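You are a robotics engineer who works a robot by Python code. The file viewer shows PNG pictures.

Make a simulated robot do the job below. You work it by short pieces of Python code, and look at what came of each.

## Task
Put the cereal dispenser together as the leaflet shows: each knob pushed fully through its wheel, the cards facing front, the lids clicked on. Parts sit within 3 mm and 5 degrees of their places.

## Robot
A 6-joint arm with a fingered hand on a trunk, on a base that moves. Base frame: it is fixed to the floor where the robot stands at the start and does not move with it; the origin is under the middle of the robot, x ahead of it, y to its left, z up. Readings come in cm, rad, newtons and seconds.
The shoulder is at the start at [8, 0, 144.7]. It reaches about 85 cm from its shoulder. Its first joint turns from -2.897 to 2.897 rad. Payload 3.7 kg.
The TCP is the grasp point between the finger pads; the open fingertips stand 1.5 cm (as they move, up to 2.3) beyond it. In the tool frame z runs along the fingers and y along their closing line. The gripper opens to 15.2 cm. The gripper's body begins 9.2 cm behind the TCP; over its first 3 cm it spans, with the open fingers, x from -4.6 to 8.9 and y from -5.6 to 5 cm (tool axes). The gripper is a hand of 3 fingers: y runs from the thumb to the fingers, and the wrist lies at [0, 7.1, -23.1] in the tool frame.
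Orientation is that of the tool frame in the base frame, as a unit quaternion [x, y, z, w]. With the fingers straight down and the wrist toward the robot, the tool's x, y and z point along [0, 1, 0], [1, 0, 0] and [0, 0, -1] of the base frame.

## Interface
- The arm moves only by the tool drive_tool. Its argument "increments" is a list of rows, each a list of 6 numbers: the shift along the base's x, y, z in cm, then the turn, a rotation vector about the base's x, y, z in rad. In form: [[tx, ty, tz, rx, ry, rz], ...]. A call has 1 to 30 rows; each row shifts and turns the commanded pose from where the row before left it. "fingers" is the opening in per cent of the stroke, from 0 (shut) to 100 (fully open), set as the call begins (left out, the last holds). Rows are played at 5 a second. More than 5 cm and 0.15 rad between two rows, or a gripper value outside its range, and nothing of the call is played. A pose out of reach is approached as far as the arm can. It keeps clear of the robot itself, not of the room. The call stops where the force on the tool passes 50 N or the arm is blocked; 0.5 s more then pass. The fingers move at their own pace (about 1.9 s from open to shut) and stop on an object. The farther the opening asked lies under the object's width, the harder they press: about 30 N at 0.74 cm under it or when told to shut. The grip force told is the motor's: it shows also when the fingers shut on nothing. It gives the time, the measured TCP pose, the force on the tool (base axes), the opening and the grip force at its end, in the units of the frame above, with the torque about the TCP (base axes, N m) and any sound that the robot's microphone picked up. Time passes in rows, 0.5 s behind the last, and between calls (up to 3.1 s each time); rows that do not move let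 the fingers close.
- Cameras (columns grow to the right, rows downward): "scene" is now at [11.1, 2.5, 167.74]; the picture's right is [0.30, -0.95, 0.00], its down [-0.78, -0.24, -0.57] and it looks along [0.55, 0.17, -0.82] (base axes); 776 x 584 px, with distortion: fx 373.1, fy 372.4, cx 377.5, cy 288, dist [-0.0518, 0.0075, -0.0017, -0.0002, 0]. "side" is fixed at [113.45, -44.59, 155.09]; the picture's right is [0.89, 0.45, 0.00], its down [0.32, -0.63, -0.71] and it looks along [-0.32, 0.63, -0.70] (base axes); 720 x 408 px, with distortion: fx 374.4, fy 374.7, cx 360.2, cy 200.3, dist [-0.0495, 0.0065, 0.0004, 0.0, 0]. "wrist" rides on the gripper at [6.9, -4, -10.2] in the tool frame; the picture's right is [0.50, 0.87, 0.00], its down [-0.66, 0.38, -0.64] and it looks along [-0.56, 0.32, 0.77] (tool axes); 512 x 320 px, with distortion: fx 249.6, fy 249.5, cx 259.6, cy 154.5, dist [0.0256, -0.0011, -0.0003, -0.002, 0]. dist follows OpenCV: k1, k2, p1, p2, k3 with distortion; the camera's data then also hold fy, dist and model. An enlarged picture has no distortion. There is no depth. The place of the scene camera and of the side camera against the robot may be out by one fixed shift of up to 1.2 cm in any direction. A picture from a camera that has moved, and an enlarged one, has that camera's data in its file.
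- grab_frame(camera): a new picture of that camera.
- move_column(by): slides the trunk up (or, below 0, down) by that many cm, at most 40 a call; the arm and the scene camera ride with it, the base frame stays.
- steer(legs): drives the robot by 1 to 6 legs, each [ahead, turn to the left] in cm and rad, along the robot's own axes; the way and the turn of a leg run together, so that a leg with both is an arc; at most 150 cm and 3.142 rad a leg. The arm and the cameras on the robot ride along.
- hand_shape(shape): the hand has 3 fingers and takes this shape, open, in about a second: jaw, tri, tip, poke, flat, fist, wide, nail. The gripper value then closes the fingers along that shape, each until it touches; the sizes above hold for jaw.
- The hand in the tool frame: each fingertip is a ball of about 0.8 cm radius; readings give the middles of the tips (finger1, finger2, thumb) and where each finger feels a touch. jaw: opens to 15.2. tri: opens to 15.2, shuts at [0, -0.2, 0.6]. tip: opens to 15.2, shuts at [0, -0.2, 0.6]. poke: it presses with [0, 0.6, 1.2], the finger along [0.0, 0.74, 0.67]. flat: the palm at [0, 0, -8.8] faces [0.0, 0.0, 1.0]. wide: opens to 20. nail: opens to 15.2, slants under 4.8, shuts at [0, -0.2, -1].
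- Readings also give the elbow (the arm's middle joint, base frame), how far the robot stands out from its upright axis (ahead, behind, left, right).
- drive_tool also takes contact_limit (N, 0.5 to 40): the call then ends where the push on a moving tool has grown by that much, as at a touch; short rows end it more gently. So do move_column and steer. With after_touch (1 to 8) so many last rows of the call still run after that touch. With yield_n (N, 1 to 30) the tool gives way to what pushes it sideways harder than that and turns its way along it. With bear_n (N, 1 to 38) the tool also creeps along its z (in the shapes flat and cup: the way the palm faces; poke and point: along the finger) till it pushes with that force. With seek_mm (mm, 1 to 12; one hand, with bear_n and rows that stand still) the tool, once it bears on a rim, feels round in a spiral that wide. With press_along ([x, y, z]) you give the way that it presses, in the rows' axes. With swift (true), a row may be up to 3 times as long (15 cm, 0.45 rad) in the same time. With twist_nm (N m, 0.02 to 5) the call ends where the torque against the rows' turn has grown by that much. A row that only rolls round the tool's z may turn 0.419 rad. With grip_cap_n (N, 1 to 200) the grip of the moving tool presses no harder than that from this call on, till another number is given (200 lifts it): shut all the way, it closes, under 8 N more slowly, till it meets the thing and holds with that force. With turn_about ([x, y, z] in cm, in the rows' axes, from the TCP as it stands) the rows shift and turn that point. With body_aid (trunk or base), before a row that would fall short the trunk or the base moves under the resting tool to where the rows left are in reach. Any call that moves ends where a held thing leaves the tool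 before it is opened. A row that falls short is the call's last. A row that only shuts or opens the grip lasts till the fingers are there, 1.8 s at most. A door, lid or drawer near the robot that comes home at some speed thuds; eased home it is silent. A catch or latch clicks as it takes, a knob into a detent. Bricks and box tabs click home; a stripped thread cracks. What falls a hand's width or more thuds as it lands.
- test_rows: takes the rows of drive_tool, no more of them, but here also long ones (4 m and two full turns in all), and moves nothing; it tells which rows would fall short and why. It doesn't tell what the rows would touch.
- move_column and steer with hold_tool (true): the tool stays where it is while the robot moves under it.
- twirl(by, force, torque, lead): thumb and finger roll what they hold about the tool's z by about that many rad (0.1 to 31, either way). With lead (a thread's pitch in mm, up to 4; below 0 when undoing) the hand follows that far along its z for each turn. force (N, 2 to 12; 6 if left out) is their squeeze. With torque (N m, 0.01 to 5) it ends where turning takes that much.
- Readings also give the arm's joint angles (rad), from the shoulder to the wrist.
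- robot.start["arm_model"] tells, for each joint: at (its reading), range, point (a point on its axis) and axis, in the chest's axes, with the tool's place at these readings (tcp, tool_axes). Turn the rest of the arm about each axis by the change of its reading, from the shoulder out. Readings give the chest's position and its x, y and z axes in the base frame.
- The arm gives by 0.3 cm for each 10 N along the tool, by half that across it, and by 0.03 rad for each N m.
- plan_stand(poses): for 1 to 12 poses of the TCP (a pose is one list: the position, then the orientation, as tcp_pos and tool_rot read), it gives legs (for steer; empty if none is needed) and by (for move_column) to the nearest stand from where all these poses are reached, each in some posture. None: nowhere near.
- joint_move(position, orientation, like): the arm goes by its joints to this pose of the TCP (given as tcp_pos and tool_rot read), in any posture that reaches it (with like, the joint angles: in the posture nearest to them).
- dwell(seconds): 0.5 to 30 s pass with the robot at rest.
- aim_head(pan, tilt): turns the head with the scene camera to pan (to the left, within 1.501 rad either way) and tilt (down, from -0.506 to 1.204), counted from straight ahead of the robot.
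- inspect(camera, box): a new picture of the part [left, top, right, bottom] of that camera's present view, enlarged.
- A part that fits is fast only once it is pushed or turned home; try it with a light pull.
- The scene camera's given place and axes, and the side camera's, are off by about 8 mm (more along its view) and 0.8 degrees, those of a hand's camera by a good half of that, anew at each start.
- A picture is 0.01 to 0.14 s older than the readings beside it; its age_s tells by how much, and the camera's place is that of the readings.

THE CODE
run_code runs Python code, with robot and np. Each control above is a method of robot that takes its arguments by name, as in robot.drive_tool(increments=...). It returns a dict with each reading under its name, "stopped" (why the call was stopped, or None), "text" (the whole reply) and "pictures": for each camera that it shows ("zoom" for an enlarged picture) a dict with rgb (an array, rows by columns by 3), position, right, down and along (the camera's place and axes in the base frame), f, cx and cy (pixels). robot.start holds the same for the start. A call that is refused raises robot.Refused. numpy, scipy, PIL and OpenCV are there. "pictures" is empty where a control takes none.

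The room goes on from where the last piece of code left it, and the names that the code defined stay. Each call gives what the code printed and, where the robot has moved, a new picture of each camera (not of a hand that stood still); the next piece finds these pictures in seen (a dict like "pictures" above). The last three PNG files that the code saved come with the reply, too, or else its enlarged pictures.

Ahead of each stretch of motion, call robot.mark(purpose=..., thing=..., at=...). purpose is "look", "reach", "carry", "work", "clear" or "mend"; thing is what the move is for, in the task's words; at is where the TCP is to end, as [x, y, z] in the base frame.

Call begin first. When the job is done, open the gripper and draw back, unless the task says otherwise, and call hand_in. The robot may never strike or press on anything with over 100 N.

Request:
begin()

```text
The code runs in /workdir/runs/start0.
t: 0.0
tcp_pos: [52.66, -10.69, 92.22]
tool_rot: [0.707, 0.707, 0.0, 0.001]
wrist_force: [-0.6, 0.9, 0.3]
moment: [-0.01, 0.0, 0.02]
width: 15.19
grasp_force: 0.0
shape: jaw
fingertips: [[7.33, 4.19, 0.59], [-7.29, 4.21, 0.58], [-0.02, -8.46, 0.65]]
joint angles: [0.202, 0.86, 0.0, 0.464, -0.143, -2.011, -0.216]
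elbow: [35.44, -5.46, 125.25]
trunk travel left (down, up): [-80.7, 3.3]
robot x, y, heading: [0.14, -0.26, 0.002]
stands out: [65.3, 26.8, 30.4, 30.4]
chest position: [-0.04, -0.16, 144.65]
chest axes: [[1.0, 0.0, 0.0], [0.0, 1.0, 0.0], [0.0, 0.0, 1.0]]
head pan, tilt: [0.302, 0.963]
at 0 s; pictures: scene, wrist, side
```

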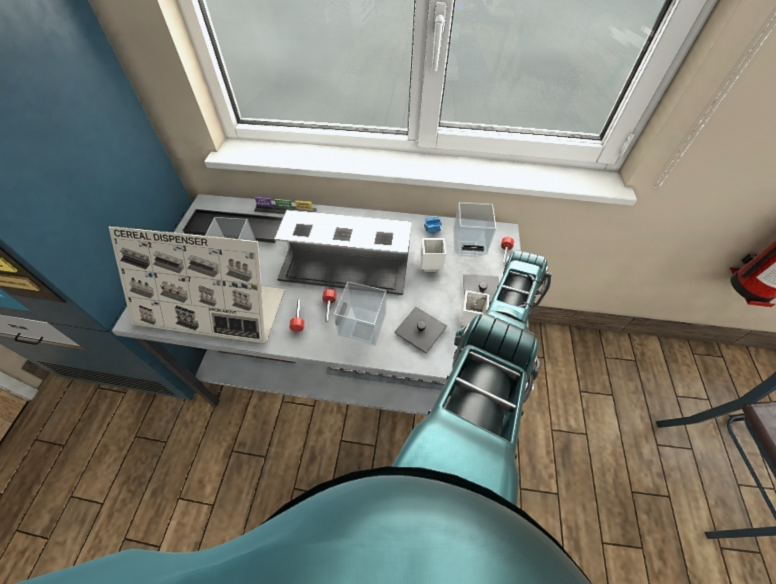

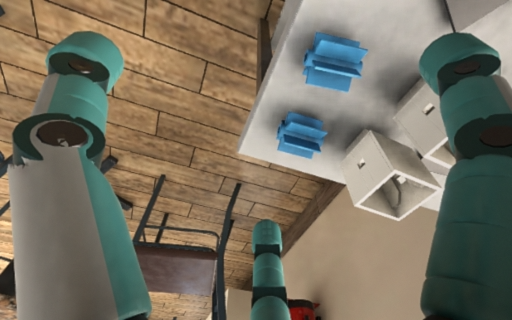

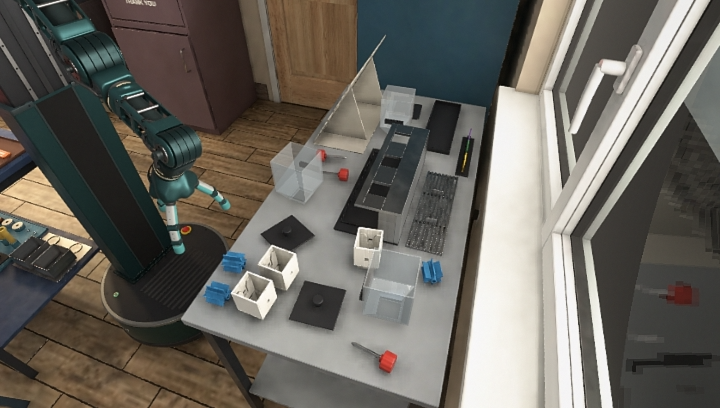

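```python
from PIL import Image
import cv2, json
def save(p,name):
    Image.fromarray(np.asarray(p['rgb']).astype(np.uint8)).save(name)
print(robot.start.keys())
print(robot.start['arm_model'])
for k,v in robot.start['pictures'].items():
    print(k,{a:b for a,b in v.items() if a!='rgb'})
r=robot.inspect(camera='scene',box=[100,215,280,350])
print(r['text']); z=r['pictures']['zoom']; print({a:b for a,b in z.items() if a!='rgb'}, z['rgb'].shape)
save(z,'leaf.png')
```

```text
dict_keys(['stopped', 'text', 't', 'tcp_pos', 'tool_rot', 'wrist_force', 'moment', 'width', 'grasp_force', 'shape', 'fingertips', 'joint angles', 'elbow', 'trunk travel left (down, up)', 'robot x, y, heading', 'stands out', 'chest position', 'chest axes', 'head pan, tilt', 'pictures', 'arm_model'])
{'at': [0.20193, 0.86132, 0.0, 0.46461, -0.14294, -2.0101, -0.21677], 'range': [[-2.86234, 2.86234], [-1.15192, 2.16421], [0.0, 0.0], [0.03491, 2.56563], [-2.86234, 2.86234], [-2.00713, 0.95993], [-3.00197, 3.00197]], 'point': [[7.99, 0.01, 9.83], [7.99, 0.01, 0.01], [15.6, -1.55, -6.66], [35.6, -5.65, -19.57], [42.73, -7.11, -25.0], [59.64, -10.57, -29.31], [55.14, -10.57, -34.67]], 'axis': [[0.0, 0.0, -1.0], [-0.2006, -0.9797, 0.0], [0.0, 0.0, 0.0], [-0.2006, -0.9797, 0.0], [0.9505, -0.1946, -0.2424], [-0.1647, -0.9766, 0.1382], [-0.6428, 0.0, -0.7661]], 'slides': [False, False, False, False, False, False, False], 'tcp': [52.57, -10.57, -52.37], 'tool_axes': [[0.0, 1.0, 0.0], [1.0, 0.0, 0.0], [0.0, 0.0, -1.0]]}
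scene {'position': array([ 11.1 ,   2.5 , 167.74]), 'right': array([ 0.2967, -0.955 ,  0.    ]), 'down': array([-0.7842, -0.2436, -0.5707]), 'along': array([ 0.545 ,  0.1694, -0.8211]), 'f': 373.1, 'cx': 377.5, 'cy': 288.0, 'fy': 372.4, 'dist': array([-0.0518,  0.0075, -0.0017, -0.0002,  0.    ]), 'model': 'radial', 'age_s': 0.104}
wrist {'position': array([ 48.61,  -3.56, 102.55]), 'right': array([ 8.658e-01,  5.003e-01, -6.000e-04]), 'down': array([ 0.3833, -0.6624,  0.6436]), 'along': array([ 0.3217, -0.5575, -0.7654]), 'f': 249.6, 'cx': 259.6, 'cy': 154.5, 'fy': 249.5, 'dist': array([ 0.0256, -0.0011, -0.0003, -0.002 ,  0.    ]), 'model': 'radial', 'age_s': 0.101}
side {'position': array([113.45, -44.59, 155.09]), 'right': array([0.8905, 0.4549, 0.    ]), 'down': array([ 0.3197, -0.6259, -0.7114]), 'along': array([-0.3236,  0.6335, -0.7028]), 'f': 374.4, 'cx': 360.2, 'cy': 200.3, 'fy': 374.7, 'dist': array([-0.0495,  0.0065,  0.0004,  0.    ,  0.    ]), 'model': 'radial', 'age_s': 0.106}
4.13 times; it has an f, cx and cy of its own
{'position': array([ 11.1 ,   2.5 , 167.74]), 'right': array([ 0.2967, -0.955 ,  0.    ]), 'down': array([-0.7842, -0.2436, -0.5707]), 'along': array([ 0.545 ,  0.1694, -0.8211]), 'f': 1539.7, 'cx': 1179.6, 'cy': 313.3, 'age_s': 0.104} (584, 776, 3)
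at 0 s; pictures: leaf.png
```

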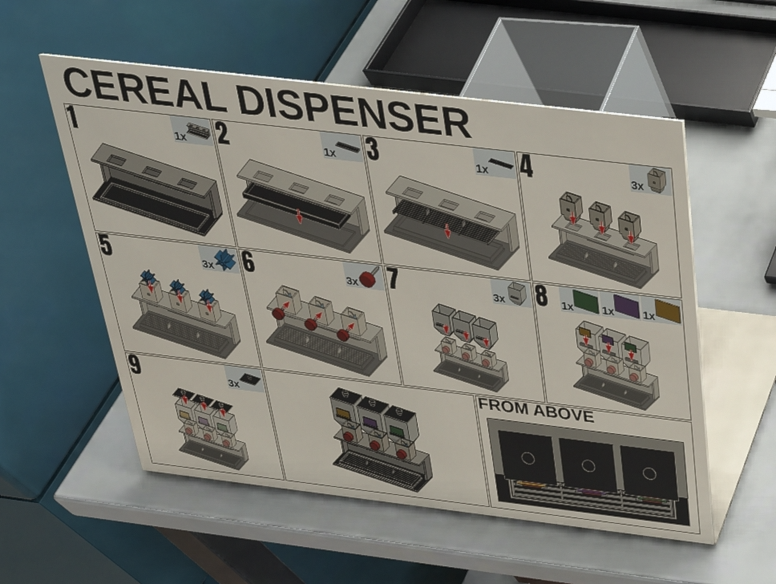

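```python
def zoom(cam,box,name=None):
    r=robot.inspect(camera=cam,box=box); z=r['pictures']['zoom']
    if name: save(z,name)
    return z
z=zoom('scene',[112,232,192,292],'l1.png')
z=zoom('scene',[180,240,260,300],'l2.png')
z=zoom('scene',[125,285,265,345],'l3.png')
```

```text
at 0 s; pictures: l1.png, l2.png, l3.png
```

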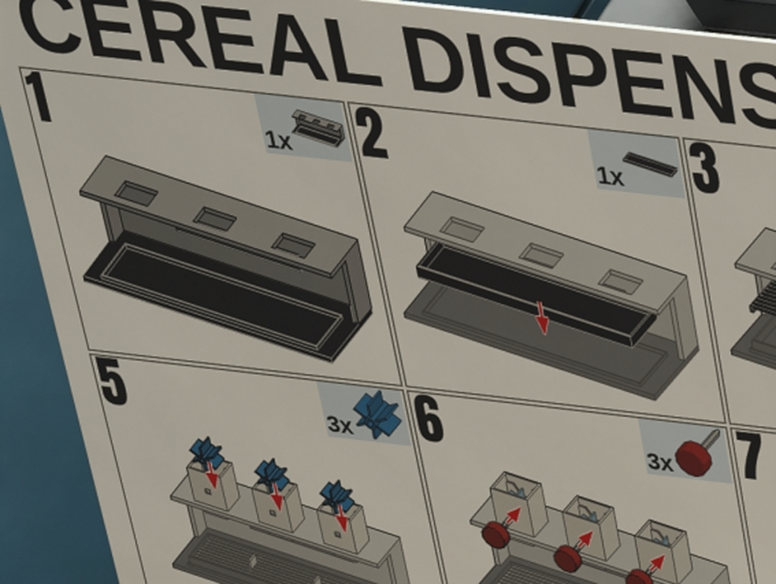

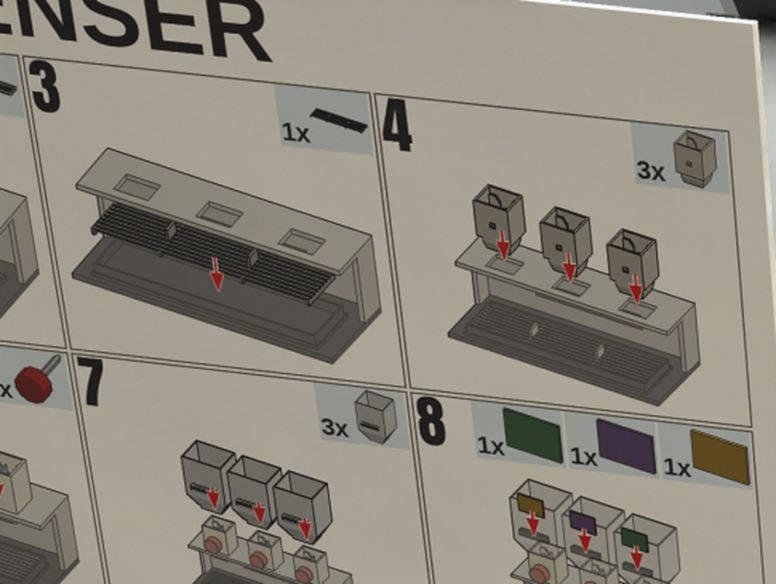

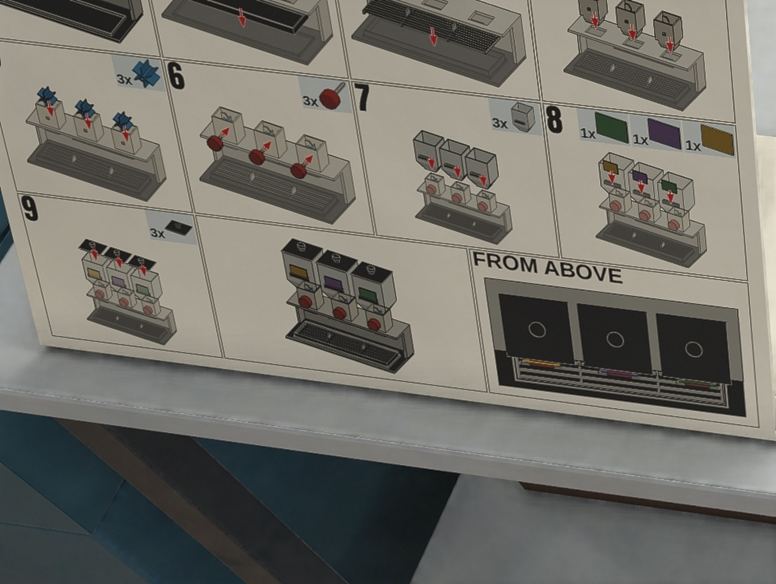

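```python
z=zoom('scene',[122,266,192,306],'l1.png')
z=zoom('scene',[188,278,260,318],'l2.png')
z=zoom('scene',[168,300,260,342],'l3.png')
```

```text
at 0 s; pictures: l1.png, l2.png, l3.png
```

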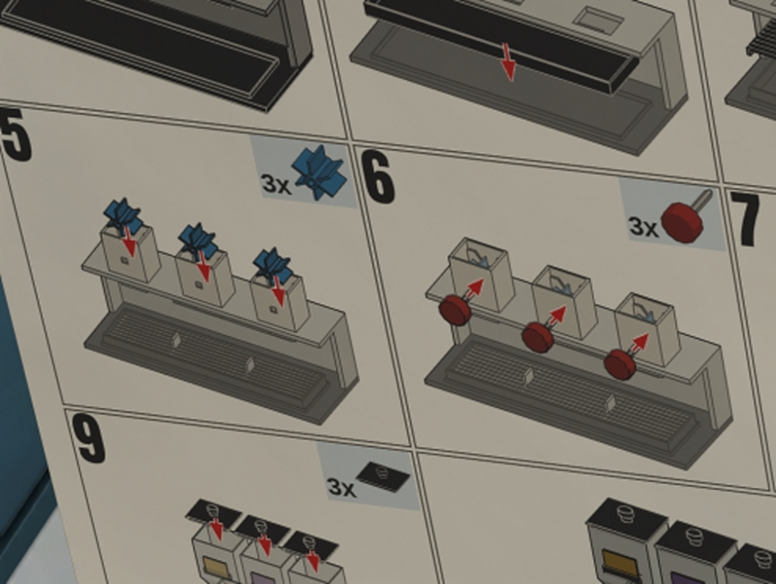

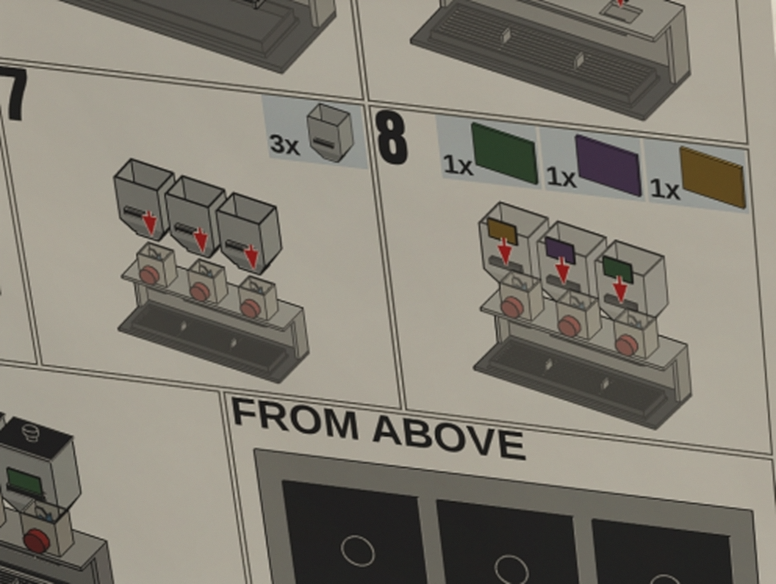

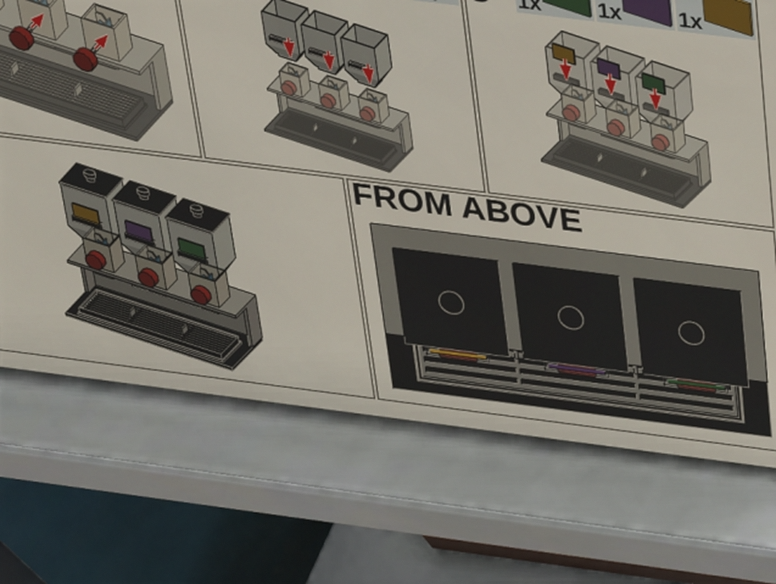

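```python
z=zoom('scene',[175,180,325,290],'l1.png')
z=zoom('scene',[265,195,425,345],'l2.png')
z=zoom('scene',[390,190,550,360],'l3.png')
```

```text
at 0 s; pictures: l1.png, l2.png, l3.png
```

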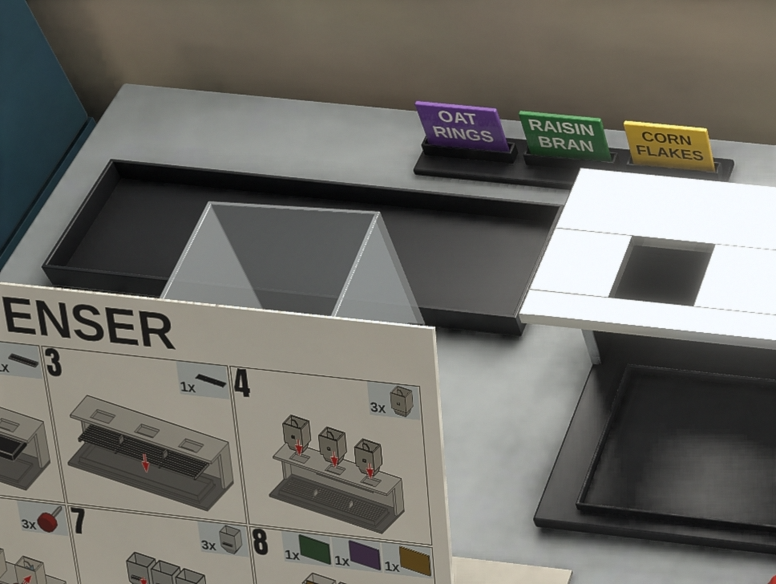

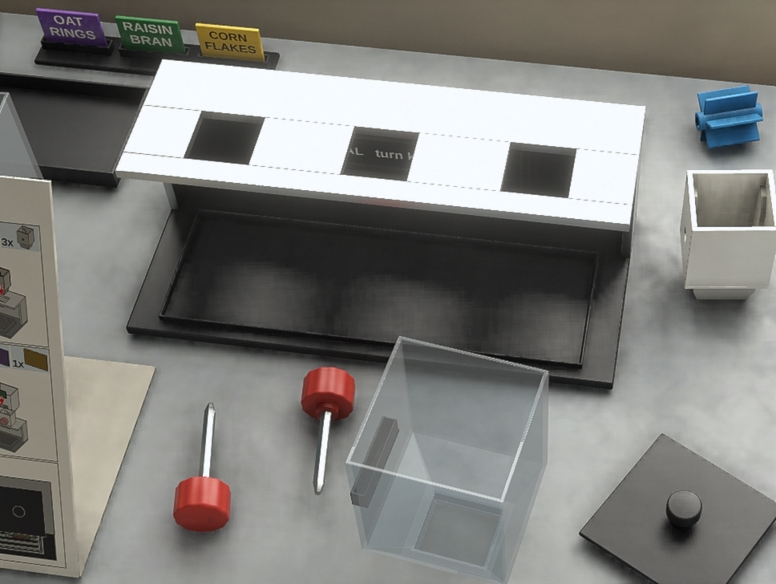

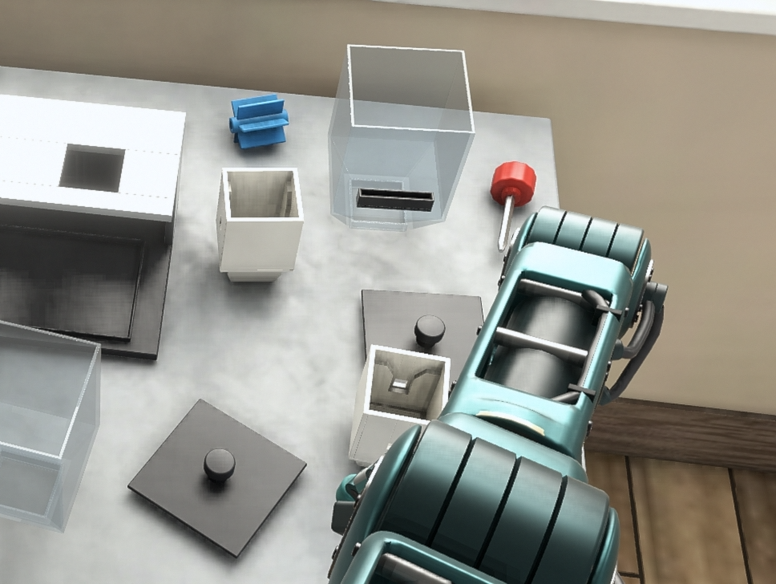

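```python
z=zoom('side',[190,200,350,340],'l1.png')
z=zoom('side',[330,200,470,390],'l2.png')
z=zoom('side',[320,75,500,260],'l3.png')
```

```text
at 0 s; pictures: l1.png, l2.png, l3.png
```

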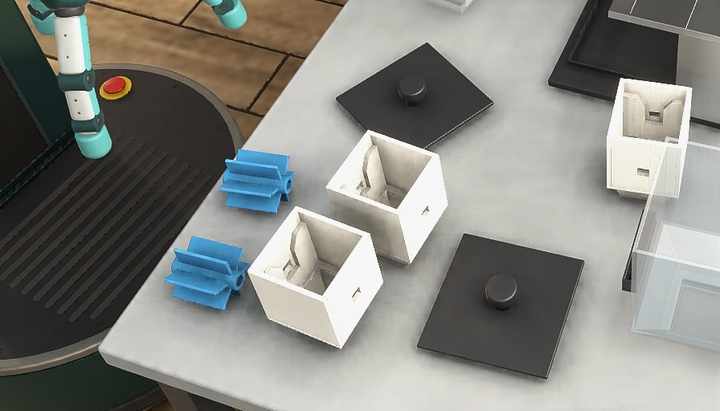

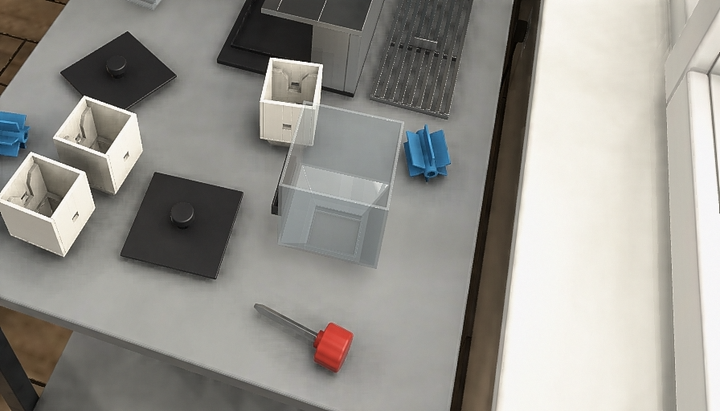

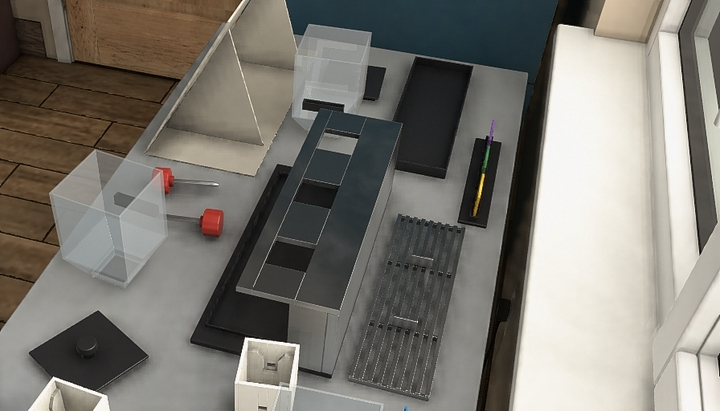

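```python
from scipy.spatial.transform import Rotation as Rot
from scipy.optimize import least_squares
np.set_printoptions(precision=2,suppress=True,linewidth=150)
def camR(c): return np.array([c['right'],c['down'],c['along']],float)
def ray(c,u,v):
    fy=c.get('fy',c['f'])
    if 'dist' in c and c['dist'] is not None:
        K=np.array([[c['f'],0,c['cx']],[0,fy,c['cy']],[0,0,1.]])
        x,y=cv2.undistortPoints(np.array([[[u,v]]],float),K,np.array(c['dist'],float))[0,0]
    else: x,y=(u-c['cx'])/c['f'],(v-c['cy'])/fy
    d=camR(c).T@np.array([x,y,1.]); return np.array(c['position'],float),d/np.linalg.norm(d)
def proj(c,P):
    P=np.atleast_2d(np.array(P,float)); q=(P-np.array(c['position']))@camR(c).T
    x=q[:,0]/q[:,2]; y=q[:,1]/q[:,2]
    if 'dist' in c and c['dist'] is not None:
        k1,k2,p1,p2,k3=c['dist']; r2=x*x+y*y; k=1+k1*r2+k2*r2*r2+k3*r2**3
        x,y=x*k+2*p1*x*y+p2*(r2+2*x*x), y*k+p1*(r2+2*y*y)+2*p2*x*y
    return np.c_[x*c['f']+c['cx'],y*c.get('fy',c['f'])+c['cy']]
def onz(c,u,v,z):
    o,d=ray(c,u,v); return o+d*(z-o[2])/d[2]
def tri(*obs):
    A=np.zeros((3,3));b=np.zeros(3);rs=[]
    for c,u,v in obs:
        o,d=ray(c,u,v);M=np.eye(3)-np.outer(d,d);A+=M;b+=M@o;rs.append((o,M))
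    P=np.linalg.solve(A,b); return P,[round(float(np.linalg.norm(M@(P-o))),2) for o,M in rs]
Z={}
Z['a']=zoom('side',[200,235,310,325],'l1.png')
Z['b']=zoom('side',[345,215,455,290],'l2.png')
Z['c']=zoom('side',[340,320,420,385],'l3.png')
for k in 'abc': print(Z[k]['f'],Z[k]['rgb'].shape)
```

```text
1681.0 (411, 720, 3)
2040.2 (411, 720, 3)
2309.5 (411, 720, 3)
at 0 s; pictures: l1.png, l2.png, l3.png
```

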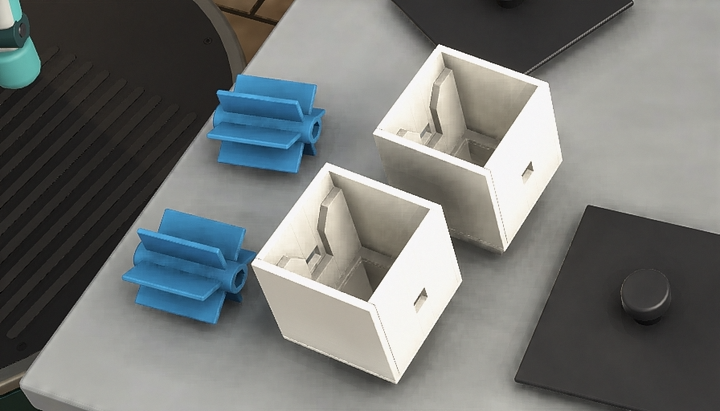

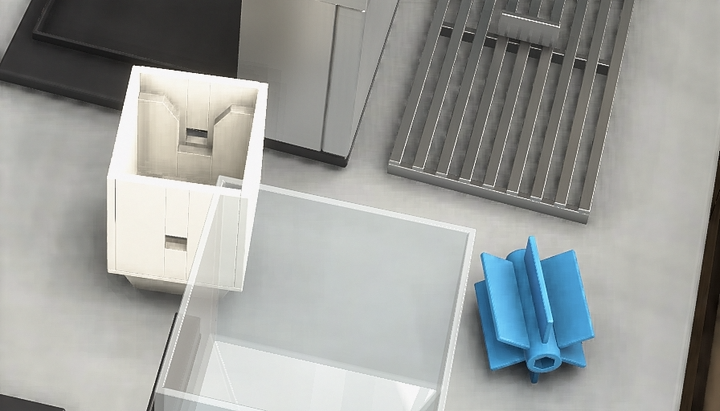

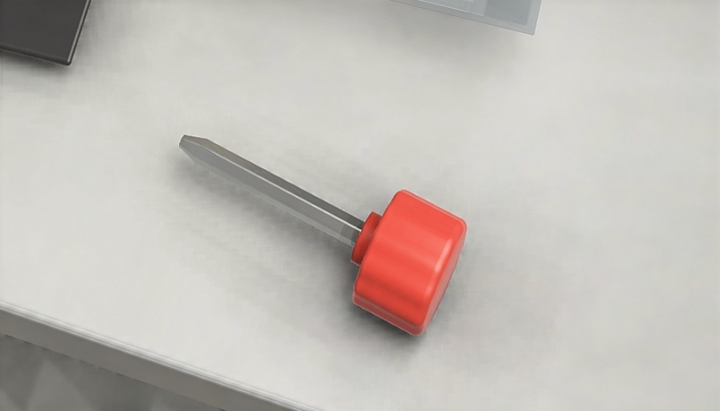

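```python
Z['s1']=zoom('scene',[268,200,348,300],'l1.png')
Z['s2']=zoom('scene',[335,205,455,305],'l2.png')
Z['d1']=zoom('side',[330,165,460,260],'l3.png')
for k in ['s1','s2','d1']: print(Z[k]['f'],Z[k]['rgb'].shape)
```

```text
2162.3 (584, 776, 3)
2166.1 (584, 776, 3)
1615.6 (411, 720, 3)
at 0 s; pictures: l1.png, l2.png, l3.png
```

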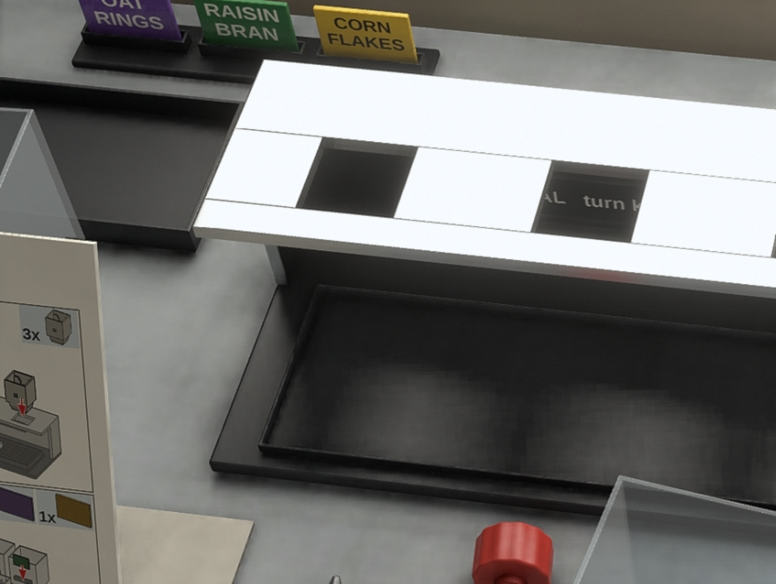

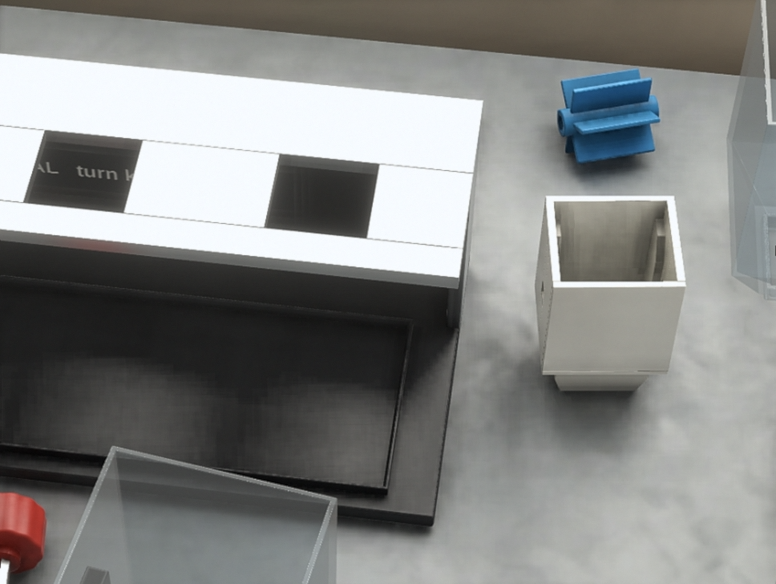

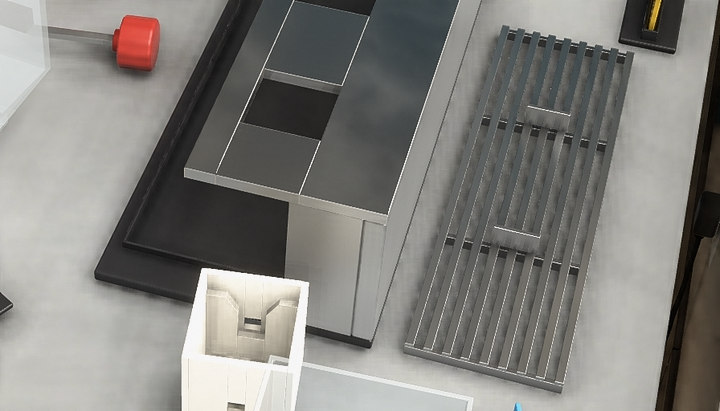

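```python
Z['d2']=zoom('side',[370,80,490,150],'l1.png')
Z['d3']=zoom('side',[370,120,490,190],'l2.png')
Z['d4']=zoom('side',[260,135,370,205],'l3.png')
for k in ['d2','d3','d4']: print(Z[k]['f'],Z[k]['rgb'].shape)
```

```text
2161.3 (411, 720, 3)
2179.7 (411, 720, 3)
2193.1 (411, 720, 3)
at 0 s; pictures: l1.png, l2.png, l3.png
```

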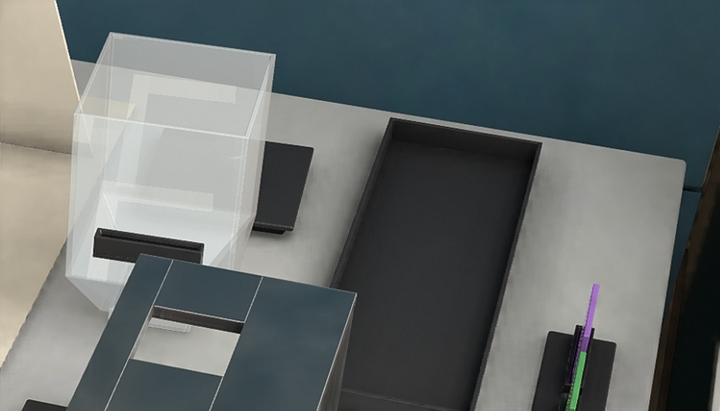

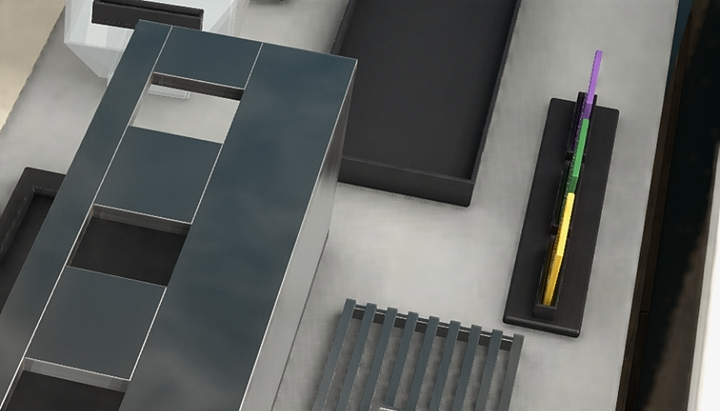

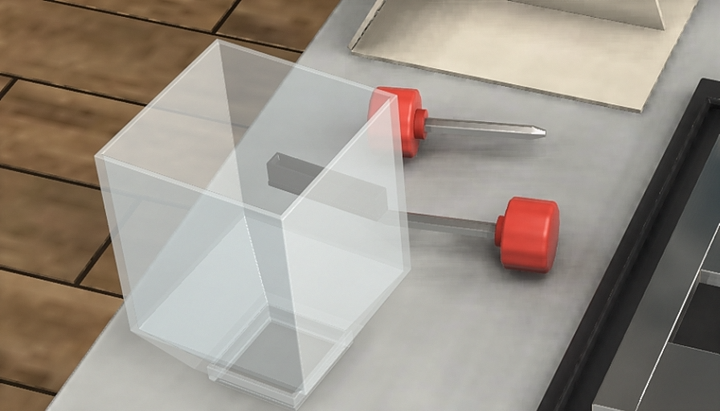

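```python
pts={
'topFL':[('s1',195,227),('d3',139,20)],
'topBL':[('s1',264,60),('d3',357,59)],
'topFR':[('s2',459,279),('d1',184,168)],
'topBR':[('s2',482,101),('d1',388,214)],
'baseFR':[('s2',434,517),('d1',94,272)],
'baseFL':[('s1',210,461),('d3',24,168)],
'c1BL':[('s2',546,197),('b',267,83)],
'c1BR':[('s2',674,197),('b',259,196)],
'c1FR':[('s2',685,283),('b',107,176)],
'c1FL':[('s2',553,283),('b',133,66)],
'h3BL':[('s2',279,154),('d1',344,85)],
'h3BR':[('s2',379,163),('d1',322,140)],
'h3FR':[('s2',368,238),('d1',241,122)],
'h3FL':[('s2',265,228),('d1',266,68)],
}
for k,o in pts.items(): print(k,*tri(*[(Z[a],u,v) for a,u,v in o]))
```

```text
topFL [74.3  54.65 85.53] [0.77, 0.77]
topBL [86.67 56.63 85.43] [0.81, 0.81]
topFR [80.54 15.48 85.54] [0.65, 0.65]
topBR [92.96 17.49 85.49] [0.73, 0.73]
baseFR [74.19 14.41 73.83] [0.65, 0.65]
baseFL [67.93 53.51 73.81] [0.67, 0.67]
c1BL [90.   13.02 82.5 ] [0.71, 0.71]
c1BR [92.31  6.73 82.35] [0.92, 0.92]
c1FR [86.    4.76 82.73] [0.59, 0.59]
c1FL [84.05 11.18 82.65] [0.55, 0.55]
h3BL [86.15 26.62 85.49] [0.75, 0.75]
h3BR [86.98 21.44 85.53] [0.69, 0.69]
h3FR [81.84 20.57 85.56] [0.7, 0.7]
h3FL [81.03 25.78 85.53] [0.76, 0.76]
at 0 s; pictures: none, as the robot has not moved
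```

```python
Z['h1']=zoom('side',[140,150,250,265],'l1.png')
Z['h2']=zoom('side',[0,0,330,408],'l2.png')
Z['w0']=zoom('wrist',[230,0,512,230],'l3.png')
S0=robot.start
def Rq(q): return Rot.from_quat(q).as_matrix()
R0=Rq(S0['tool_rot']);p0=np.array(S0['tcp_pos'])
tips=p0+np.array(S0['fingertips'])@R0.T
print(tips, proj(Z['h1'],tips), proj(S0['pictures']['wrist'],tips))
```

```text
[[ 56.85  -3.36  91.63]
 [ 56.87 -17.98  91.66]
 [ 44.2  -10.71  91.56]] [[480.88 198.56]
 [316.87 351.52]
 [260.9  207.65]] [[427.08  61.72]
 [258.82 229.46]
 [ 88.43  61.34]]
at 0 s; pictures: l1.png, l2.png, l3.png
```

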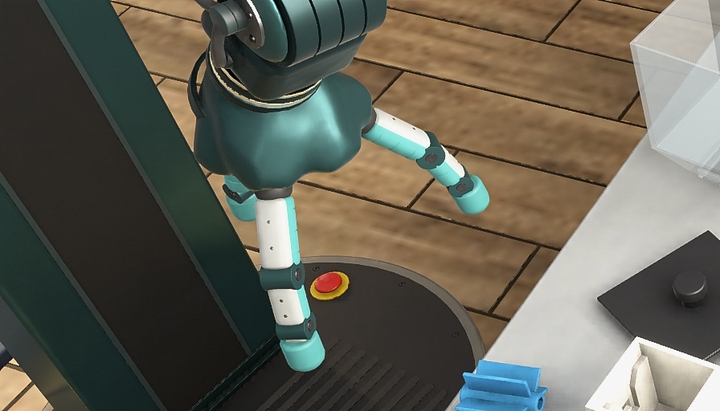

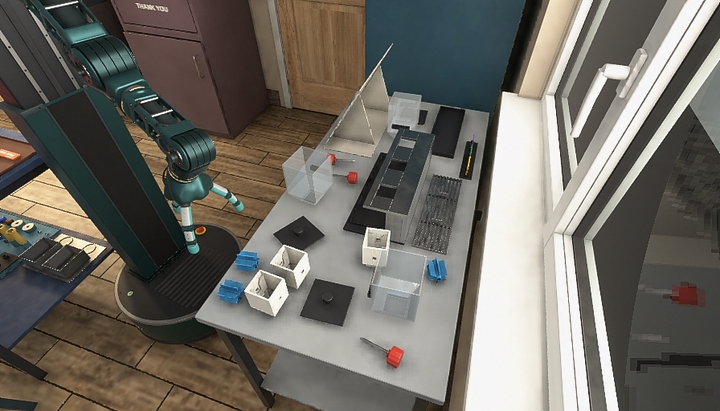

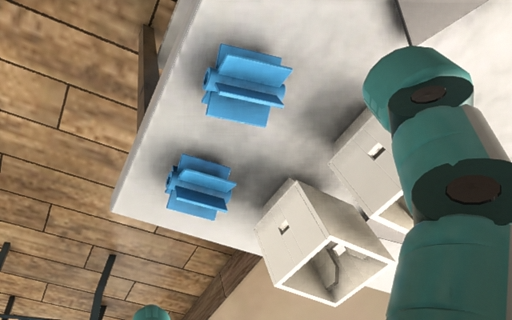

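```python
import time
def zoomc(cam,u,v,mag=6,name=None,up=1):
    W,H={'scene':(776,584),'side':(720,408),'wrist':(512,320)}[cam]
    w,h=W/mag/2,H/mag/2
    u=min(max(u,w),W-w); v=min(max(v,h),H-h)
    z=zoom(cam,[int(round(u-w)),int(round(v-h)),int(round(u+w)),int(round(v+h))])
    if up!=1:
        z=dict(z); z['rgb']=cv2.resize(z['rgb'],None,fx=up,fy=up,interpolation=cv2.INTER_CUBIC)
        z['f']*=up; z['cx']=(z['cx']+.5)*up-.5; z['cy']=(z['cy']+.5)*up-.5
    z['cam']=cam
    if name: save(z,name)
    return z
Z['s3']=zoomc('scene',470,232,6,'l1.png')
Z['s4']=zoomc('scene',255,215,6,'l2.png')
Z['w1']=zoomc('wrist',335,60,4,'l3.png',up=1.5)
```

```text
at 0 s; pictures: l1.png, l2.png, l3.png
```

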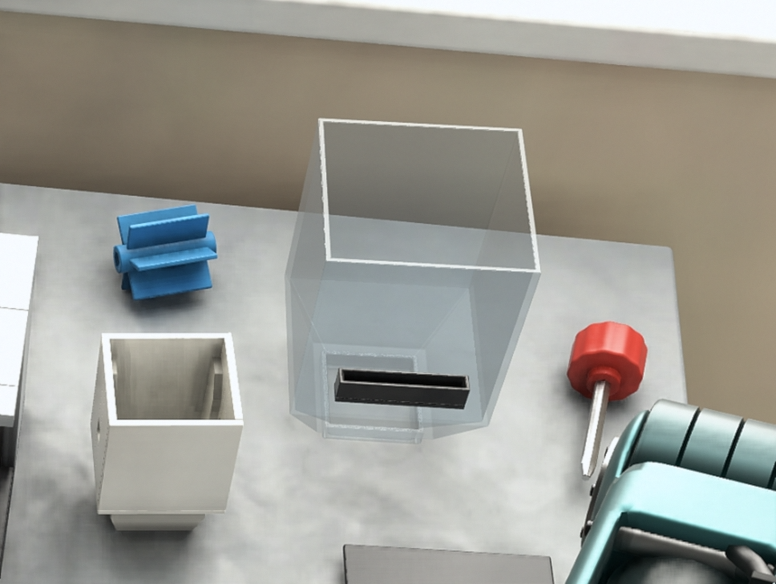

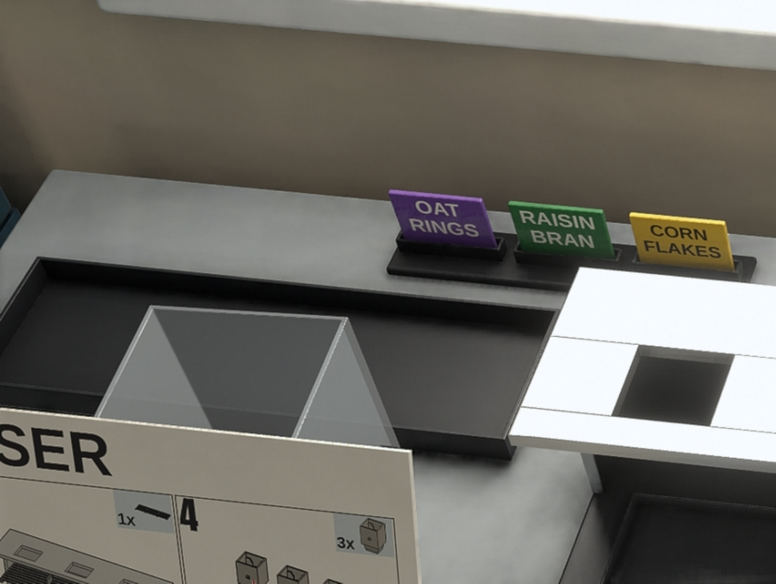

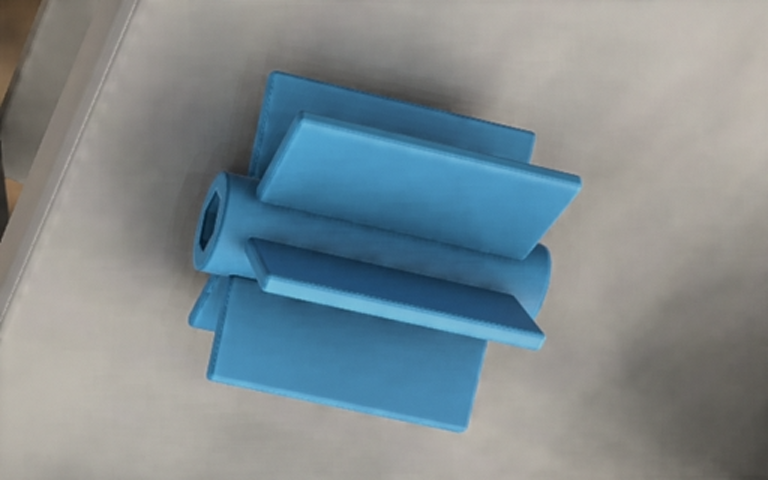

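```python
Z['t1']=zoom('side',[90,210,330,408],'l1.png')
Z['t2']=zoom('scene',[90,270,480,470],'l2.png')
SC=S0['pictures']['scene']; SD=S0['pictures']['side']; WR=S0['pictures']['wrist']
for n,(c,u,v) in {'FL':(SC,112,331),'BL':(SC,198,195),'BR':(SC,519,224),'Fmid':(SC,445,378),'sFR':(SD,183,320),'sBL':(SD,488,107)}.items():
    print(n,onz(c,u,v,73))
import inspect as _i
print([m for m in dir(robot) if not m.startswith('_')])
```

```text
FL [36.08 91.78 73.  ]
BL [ 94.86 100.04  73.  ]
BR [115.26 -17.67  73.  ]
Fmid [51.4  -3.78 73.  ]
sFR [ 56.47 -25.97  73.  ]
sBL [ 98.22 103.84  73.  ]
['Refused', 'start']
at 0 s; pictures: l1.png, l2.png
```

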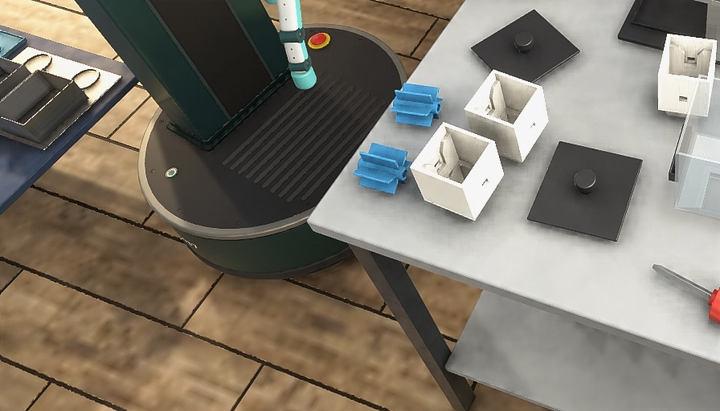

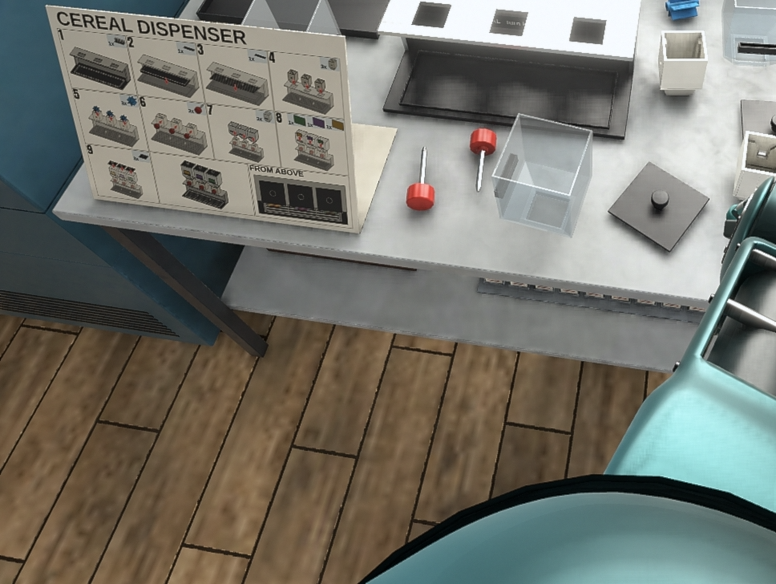

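```python
th=np.radians(9.2); U=np.array([np.cos(th),np.sin(th),0]); V=np.array([-np.sin(th),np.cos(th),0])
def uv(P): return np.array([P@U,P@V,P[2]])
print('table FL',uv(onz(SC,112,331,73)),'FR',uv(onz(SD,183,320,73)), 'BR',uv(onz(SC,519,224,73)))
print('leg foot L',uv(onz(Z['t2'],262,355,0)))
print('leg foot R',uv(onz(Z['t1'],462,408,0)))
for z in (10,15,20,25,30,35):
    print(z,'shelf FL',uv(onz(Z['t2'],222,304,z)),uv(onz(Z['t2'],670,373,z)),'FR',uv(onz(Z['t1'],447,368,z)))
rim=[(138,160),(150,195),(180,221),(240,238),(300,228),(405,70),(375,38),(330,25),(148,125)]
for z in (15,20,25,30,35):
    P=np.array([onz(Z['t1'],u,v,z) for u,v in rim])
    r=least_squares(lambda x:np.hypot(P[:,0]-x[0],P[:,1]-x[1])-x[2],[0,0,30]); print(z,r.x,np.abs(r.fun).max())
```

```text
table FL [50.29 84.83 73.  ] FR [ 51.59 -34.67  73.  ] BR [110.95 -35.87  73.  ]
leg foot L [52.04 80.41  0.  ]
leg foot R [ 54.47 -32.93   0.  ]
10 shelf FL [59.43 89.23 10.  ] [ 58.28 -13.29  10.  ] FR [ 51.9  -29.83  10.  ]
15 shelf FL [57.91 86.42 15.  ] [ 56.8  -12.84  15.  ] FR [ 53.72 -30.94  15.  ]
20 shelf FL [56.38 83.62 20.  ] [ 55.31 -12.4   20.  ] FR [ 55.55 -32.06  20.  ]
25 shelf FL [54.86 80.81 25.  ] [ 53.82 -11.96  25.  ] FR [ 57.37 -33.17  25.  ]
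30 shelf FL [53.34 78.01 30.  ] [ 52.33 -11.51  30.  ] FR [ 59.2  -34.29  30.  ]
35 shelf FL [51.81 75.2  35.  ] [ 50.85 -11.07  35.  ] FR [ 61.02 -35.4   35.  ]
15 [-8.91  2.54 28.28] 1.2319814057081437
20 [-4.54  0.85 27.27] 1.18801021821265
25 [-0.17 -0.83 26.26] 1.1440393255282757
30 [ 4.19 -2.51 25.25] 1.100068106275188
35 [ 8.56 -4.19 24.24] 1.0560969296836547
at 0 s; pictures: none, as the robot has not moved
```

```python
AM=S0['arm_model']
JI=[0,1,3,4,5,6]
JP=np.array(AM['point'])[JI]; JA=np.array(AM['axis'])[JI]; JA/=np.linalg.norm(JA,axis=1)[:,None]
Q0=np.array(AM['at'])[JI]; QR=np.array(AM['range'])[JI]
T0p=np.array(AM['tcp']); T0R=np.array(AM['tool_axes']).T
def rv(a,t):
    K=np.array([[0,-a[2],a[1]],[a[2],0,-a[0]],[-a[1],a[0],0]]); return np.eye(3)+np.sin(t)*K+(1-np.cos(t))*K@K
def Rz(t): return rv([0,0,1],t)
def Rx(t): return rv([1,0,0],t)
def Ry(t): return rv([0,1,0],t)
def fk(q,base=(0,0,0,144.65),full=False):
    R=Rz(base[2]); t=np.array([base[0],base[1],base[3]],float); P=[];A=[]
    for i in range(6):
        P.append(R@JP[i]+t); A.append(R@JA[i])
        Ri=rv(JA[i],q[i]-Q0[i]); t=t+R@(JP[i]-Ri@JP[i]); R=R@Ri
    p=R@T0p+t; Rt=R@T0R
    return (p,Rt,np.array(P),np.array(A)) if full else (p,Rt)
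def ik(p,R,q,base,it=60,lim=True):
    q=np.array(q,float)
    for k in range(it):
        pp,RR,P,A=fk(q,base,True)
        e=np.r_[(p-pp)/30,Rot.from_matrix(R@RR.T).as_rotvec()]
        if np.linalg.norm(e)<2e-4: return q,True
        J=np.vstack([np.cross(A,pp-P).T/30,A.T])
        dq=J.T@np.linalg.solve(J@J.T+1e-4*np.eye(6),e)
        m=np.abs(dq).max()
        if m>0.3: dq*=0.3/m
        q=q+dq
        if lim: q=np.clip(q,QR[:,0]-0.004,QR[:,1])
    return q,False
def ikall(p,R,base):
    sols=[]
    az=np.arctan2(p[1]-base[1],p[0]-base[0])-base[2]
    for j4 in (0,2,-2):
        for j5 in (-1.2,0.5):
            for j6 in (0,2.2,-2.2):
                q,ok=ik(p,R,[-az,0.6,1.0,j4,j5,j6],base,40)
                if ok and not any(np.abs(q-s).max()<0.05 for s in sols): sols.append(q)
    return sols
print(fk(Q0)[0])
print('sill',uv(tri((SC,206,161),(SD,498,88))[0]), uv(onz(SC,635,197,tri((SC,206,161),(SD,498,88))[0][2])))
print('leaf top R',uv(tri((SC,258,241),(SD,374,55))[0]),'L',uv(tri((SC,108,226),(SD,385,36))[0]))
more={'trayBL':[('s4',39,258),('d2',542,143)],'trayBR':[('s4',557,311),('d3',474,182)],
'purpTL':[('s4',388,191),('d3',598,51)],'yelTR':[('s4',725,220),('d3',557,262)],
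'binC_BL':[('s4',151,306),('d2',275,54)],'binC_BR':[('s4',347,317),('d2',249,138)],
'binB_BL':[('s3',319,119),('b',475,228)],'binB_FL':[('s3',327,261),('b',219,175)]}
for k,o in more.items():
    P,r=tri(*[(Z[a],u,v) for a,u,v in o]); print(k,uv(P),r)
for k,o in pts.items():
    P,r=tri(*[(Z[a],u,v) for a,u,v in o]); print(k,uv(P),r)
```

```text
[ 52.57 -10.57  92.28]
sill [114.61  77.72  85.94] [115.98 -70.82  85.94]
leaf top R [ 71.73  41.43 103.29] L [68.75 80.53 99.  ]
trayBL [102.19  81.18  74.32] [1.08, 1.08]
trayBR [102.06  47.99  74.26] [0.92, 0.92]
purpTL [107.63  59.61  77.37] [0.89, 0.89]
yelTR [107.76  38.34  77.26] [0.61, 0.61]
binC_BL [85.58 61.53 88.66] [0.83, 0.83]
binC_BR [86.19 51.24 88.65] [0.78, 0.78]
binB_BL [102.02 -11.54  88.63] [0.71, 0.71]
binB_FL [ 91.55 -12.1   88.7 ] [0.65, 0.65]
topFL [82.09 42.07 85.53] [0.77, 0.77]
topBL [94.61 42.04 85.43] [0.81, 0.81]
topFR [81.98  2.41 85.54] [0.65, 0.65]
topBR [94.56  2.4  85.49] [0.73, 0.73]
baseFR [75.54  2.37 73.83] [0.65, 0.65]
baseFL [75.61 41.96 73.81] [0.67, 0.67]
c1BL [90.93 -1.54 82.5 ] [0.71, 0.71]
c1BR [92.2  -8.11 82.35] [0.92, 0.92]
c1FR [85.65 -9.06 82.73] [0.59, 0.59]
c1FL [84.75 -2.4  82.65] [0.55, 0.55]
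h3BL [89.3  12.51 85.49] [0.75, 0.75]
h3BR [89.29  7.26 85.53] [0.69, 0.69]
h3FR [84.08  7.22 85.56] [0.7, 0.7]
h3FL [84.11 12.5  85.53] [0.76, 0.76]
at 0 s; pictures: none, as the robot has not moved
```

```python
Z['w2']=zoomc('wrist',395,165,2.6,'l1.png',up=1.5)
Z['h3']=zoomc('side',198,222,5,'l2.png',up=1.2)
Z['w3']=zoom('wrist',[0,0,512,320]); save(Z['w3'],'l3.png')
print(proj(Z['h3'],tips),proj(Z['w3'],tips))
```

```text
[[616.03 149.19]
 [344.82 402.13]
 [252.26 164.23]] [[425.35  61.9 ]
 [257.16 230.09]
 [ 88.29  62.04]]
at 0 s; pictures: l1.png, l2.png, l3.png
```

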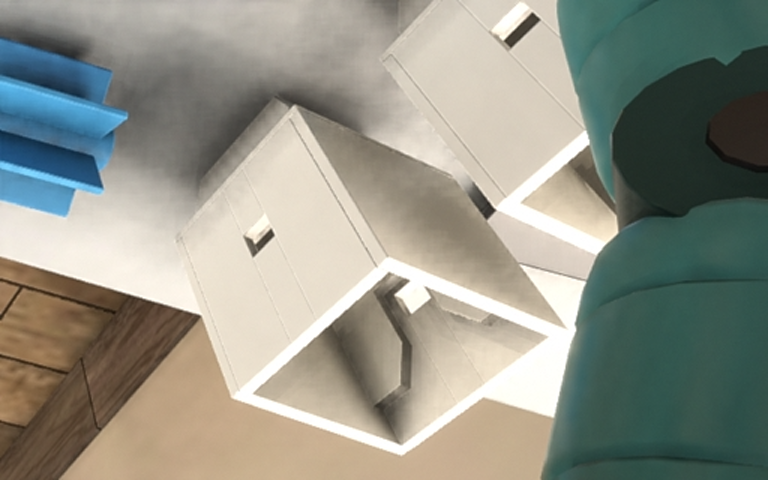

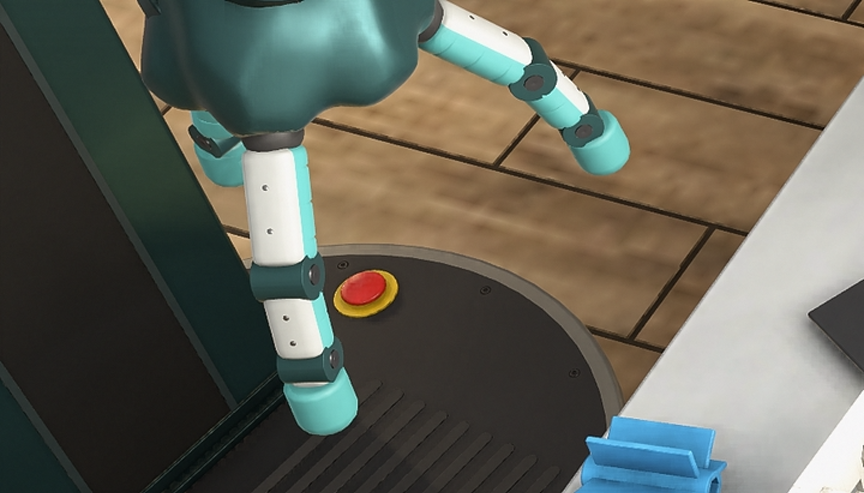

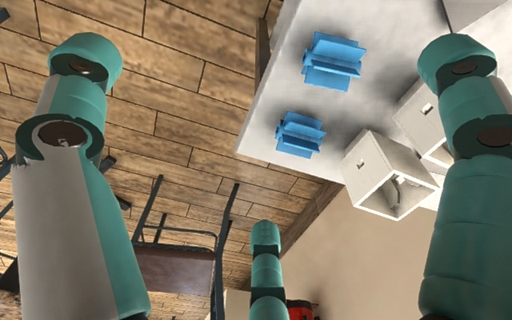

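```python
for k in Z:
    if 'cam' not in Z[k]:
        p=Z[k]['position']; Z[k]['cam']='side' if p[0]>100 else ('scene' if p[2]>150 else 'wrist')
Z['s5']=zoomc('scene',455,305,6,'l1.png')
print(Z['h3']['f'])
```

```text
2177.04
at 0 s; pictures: l1.png
```

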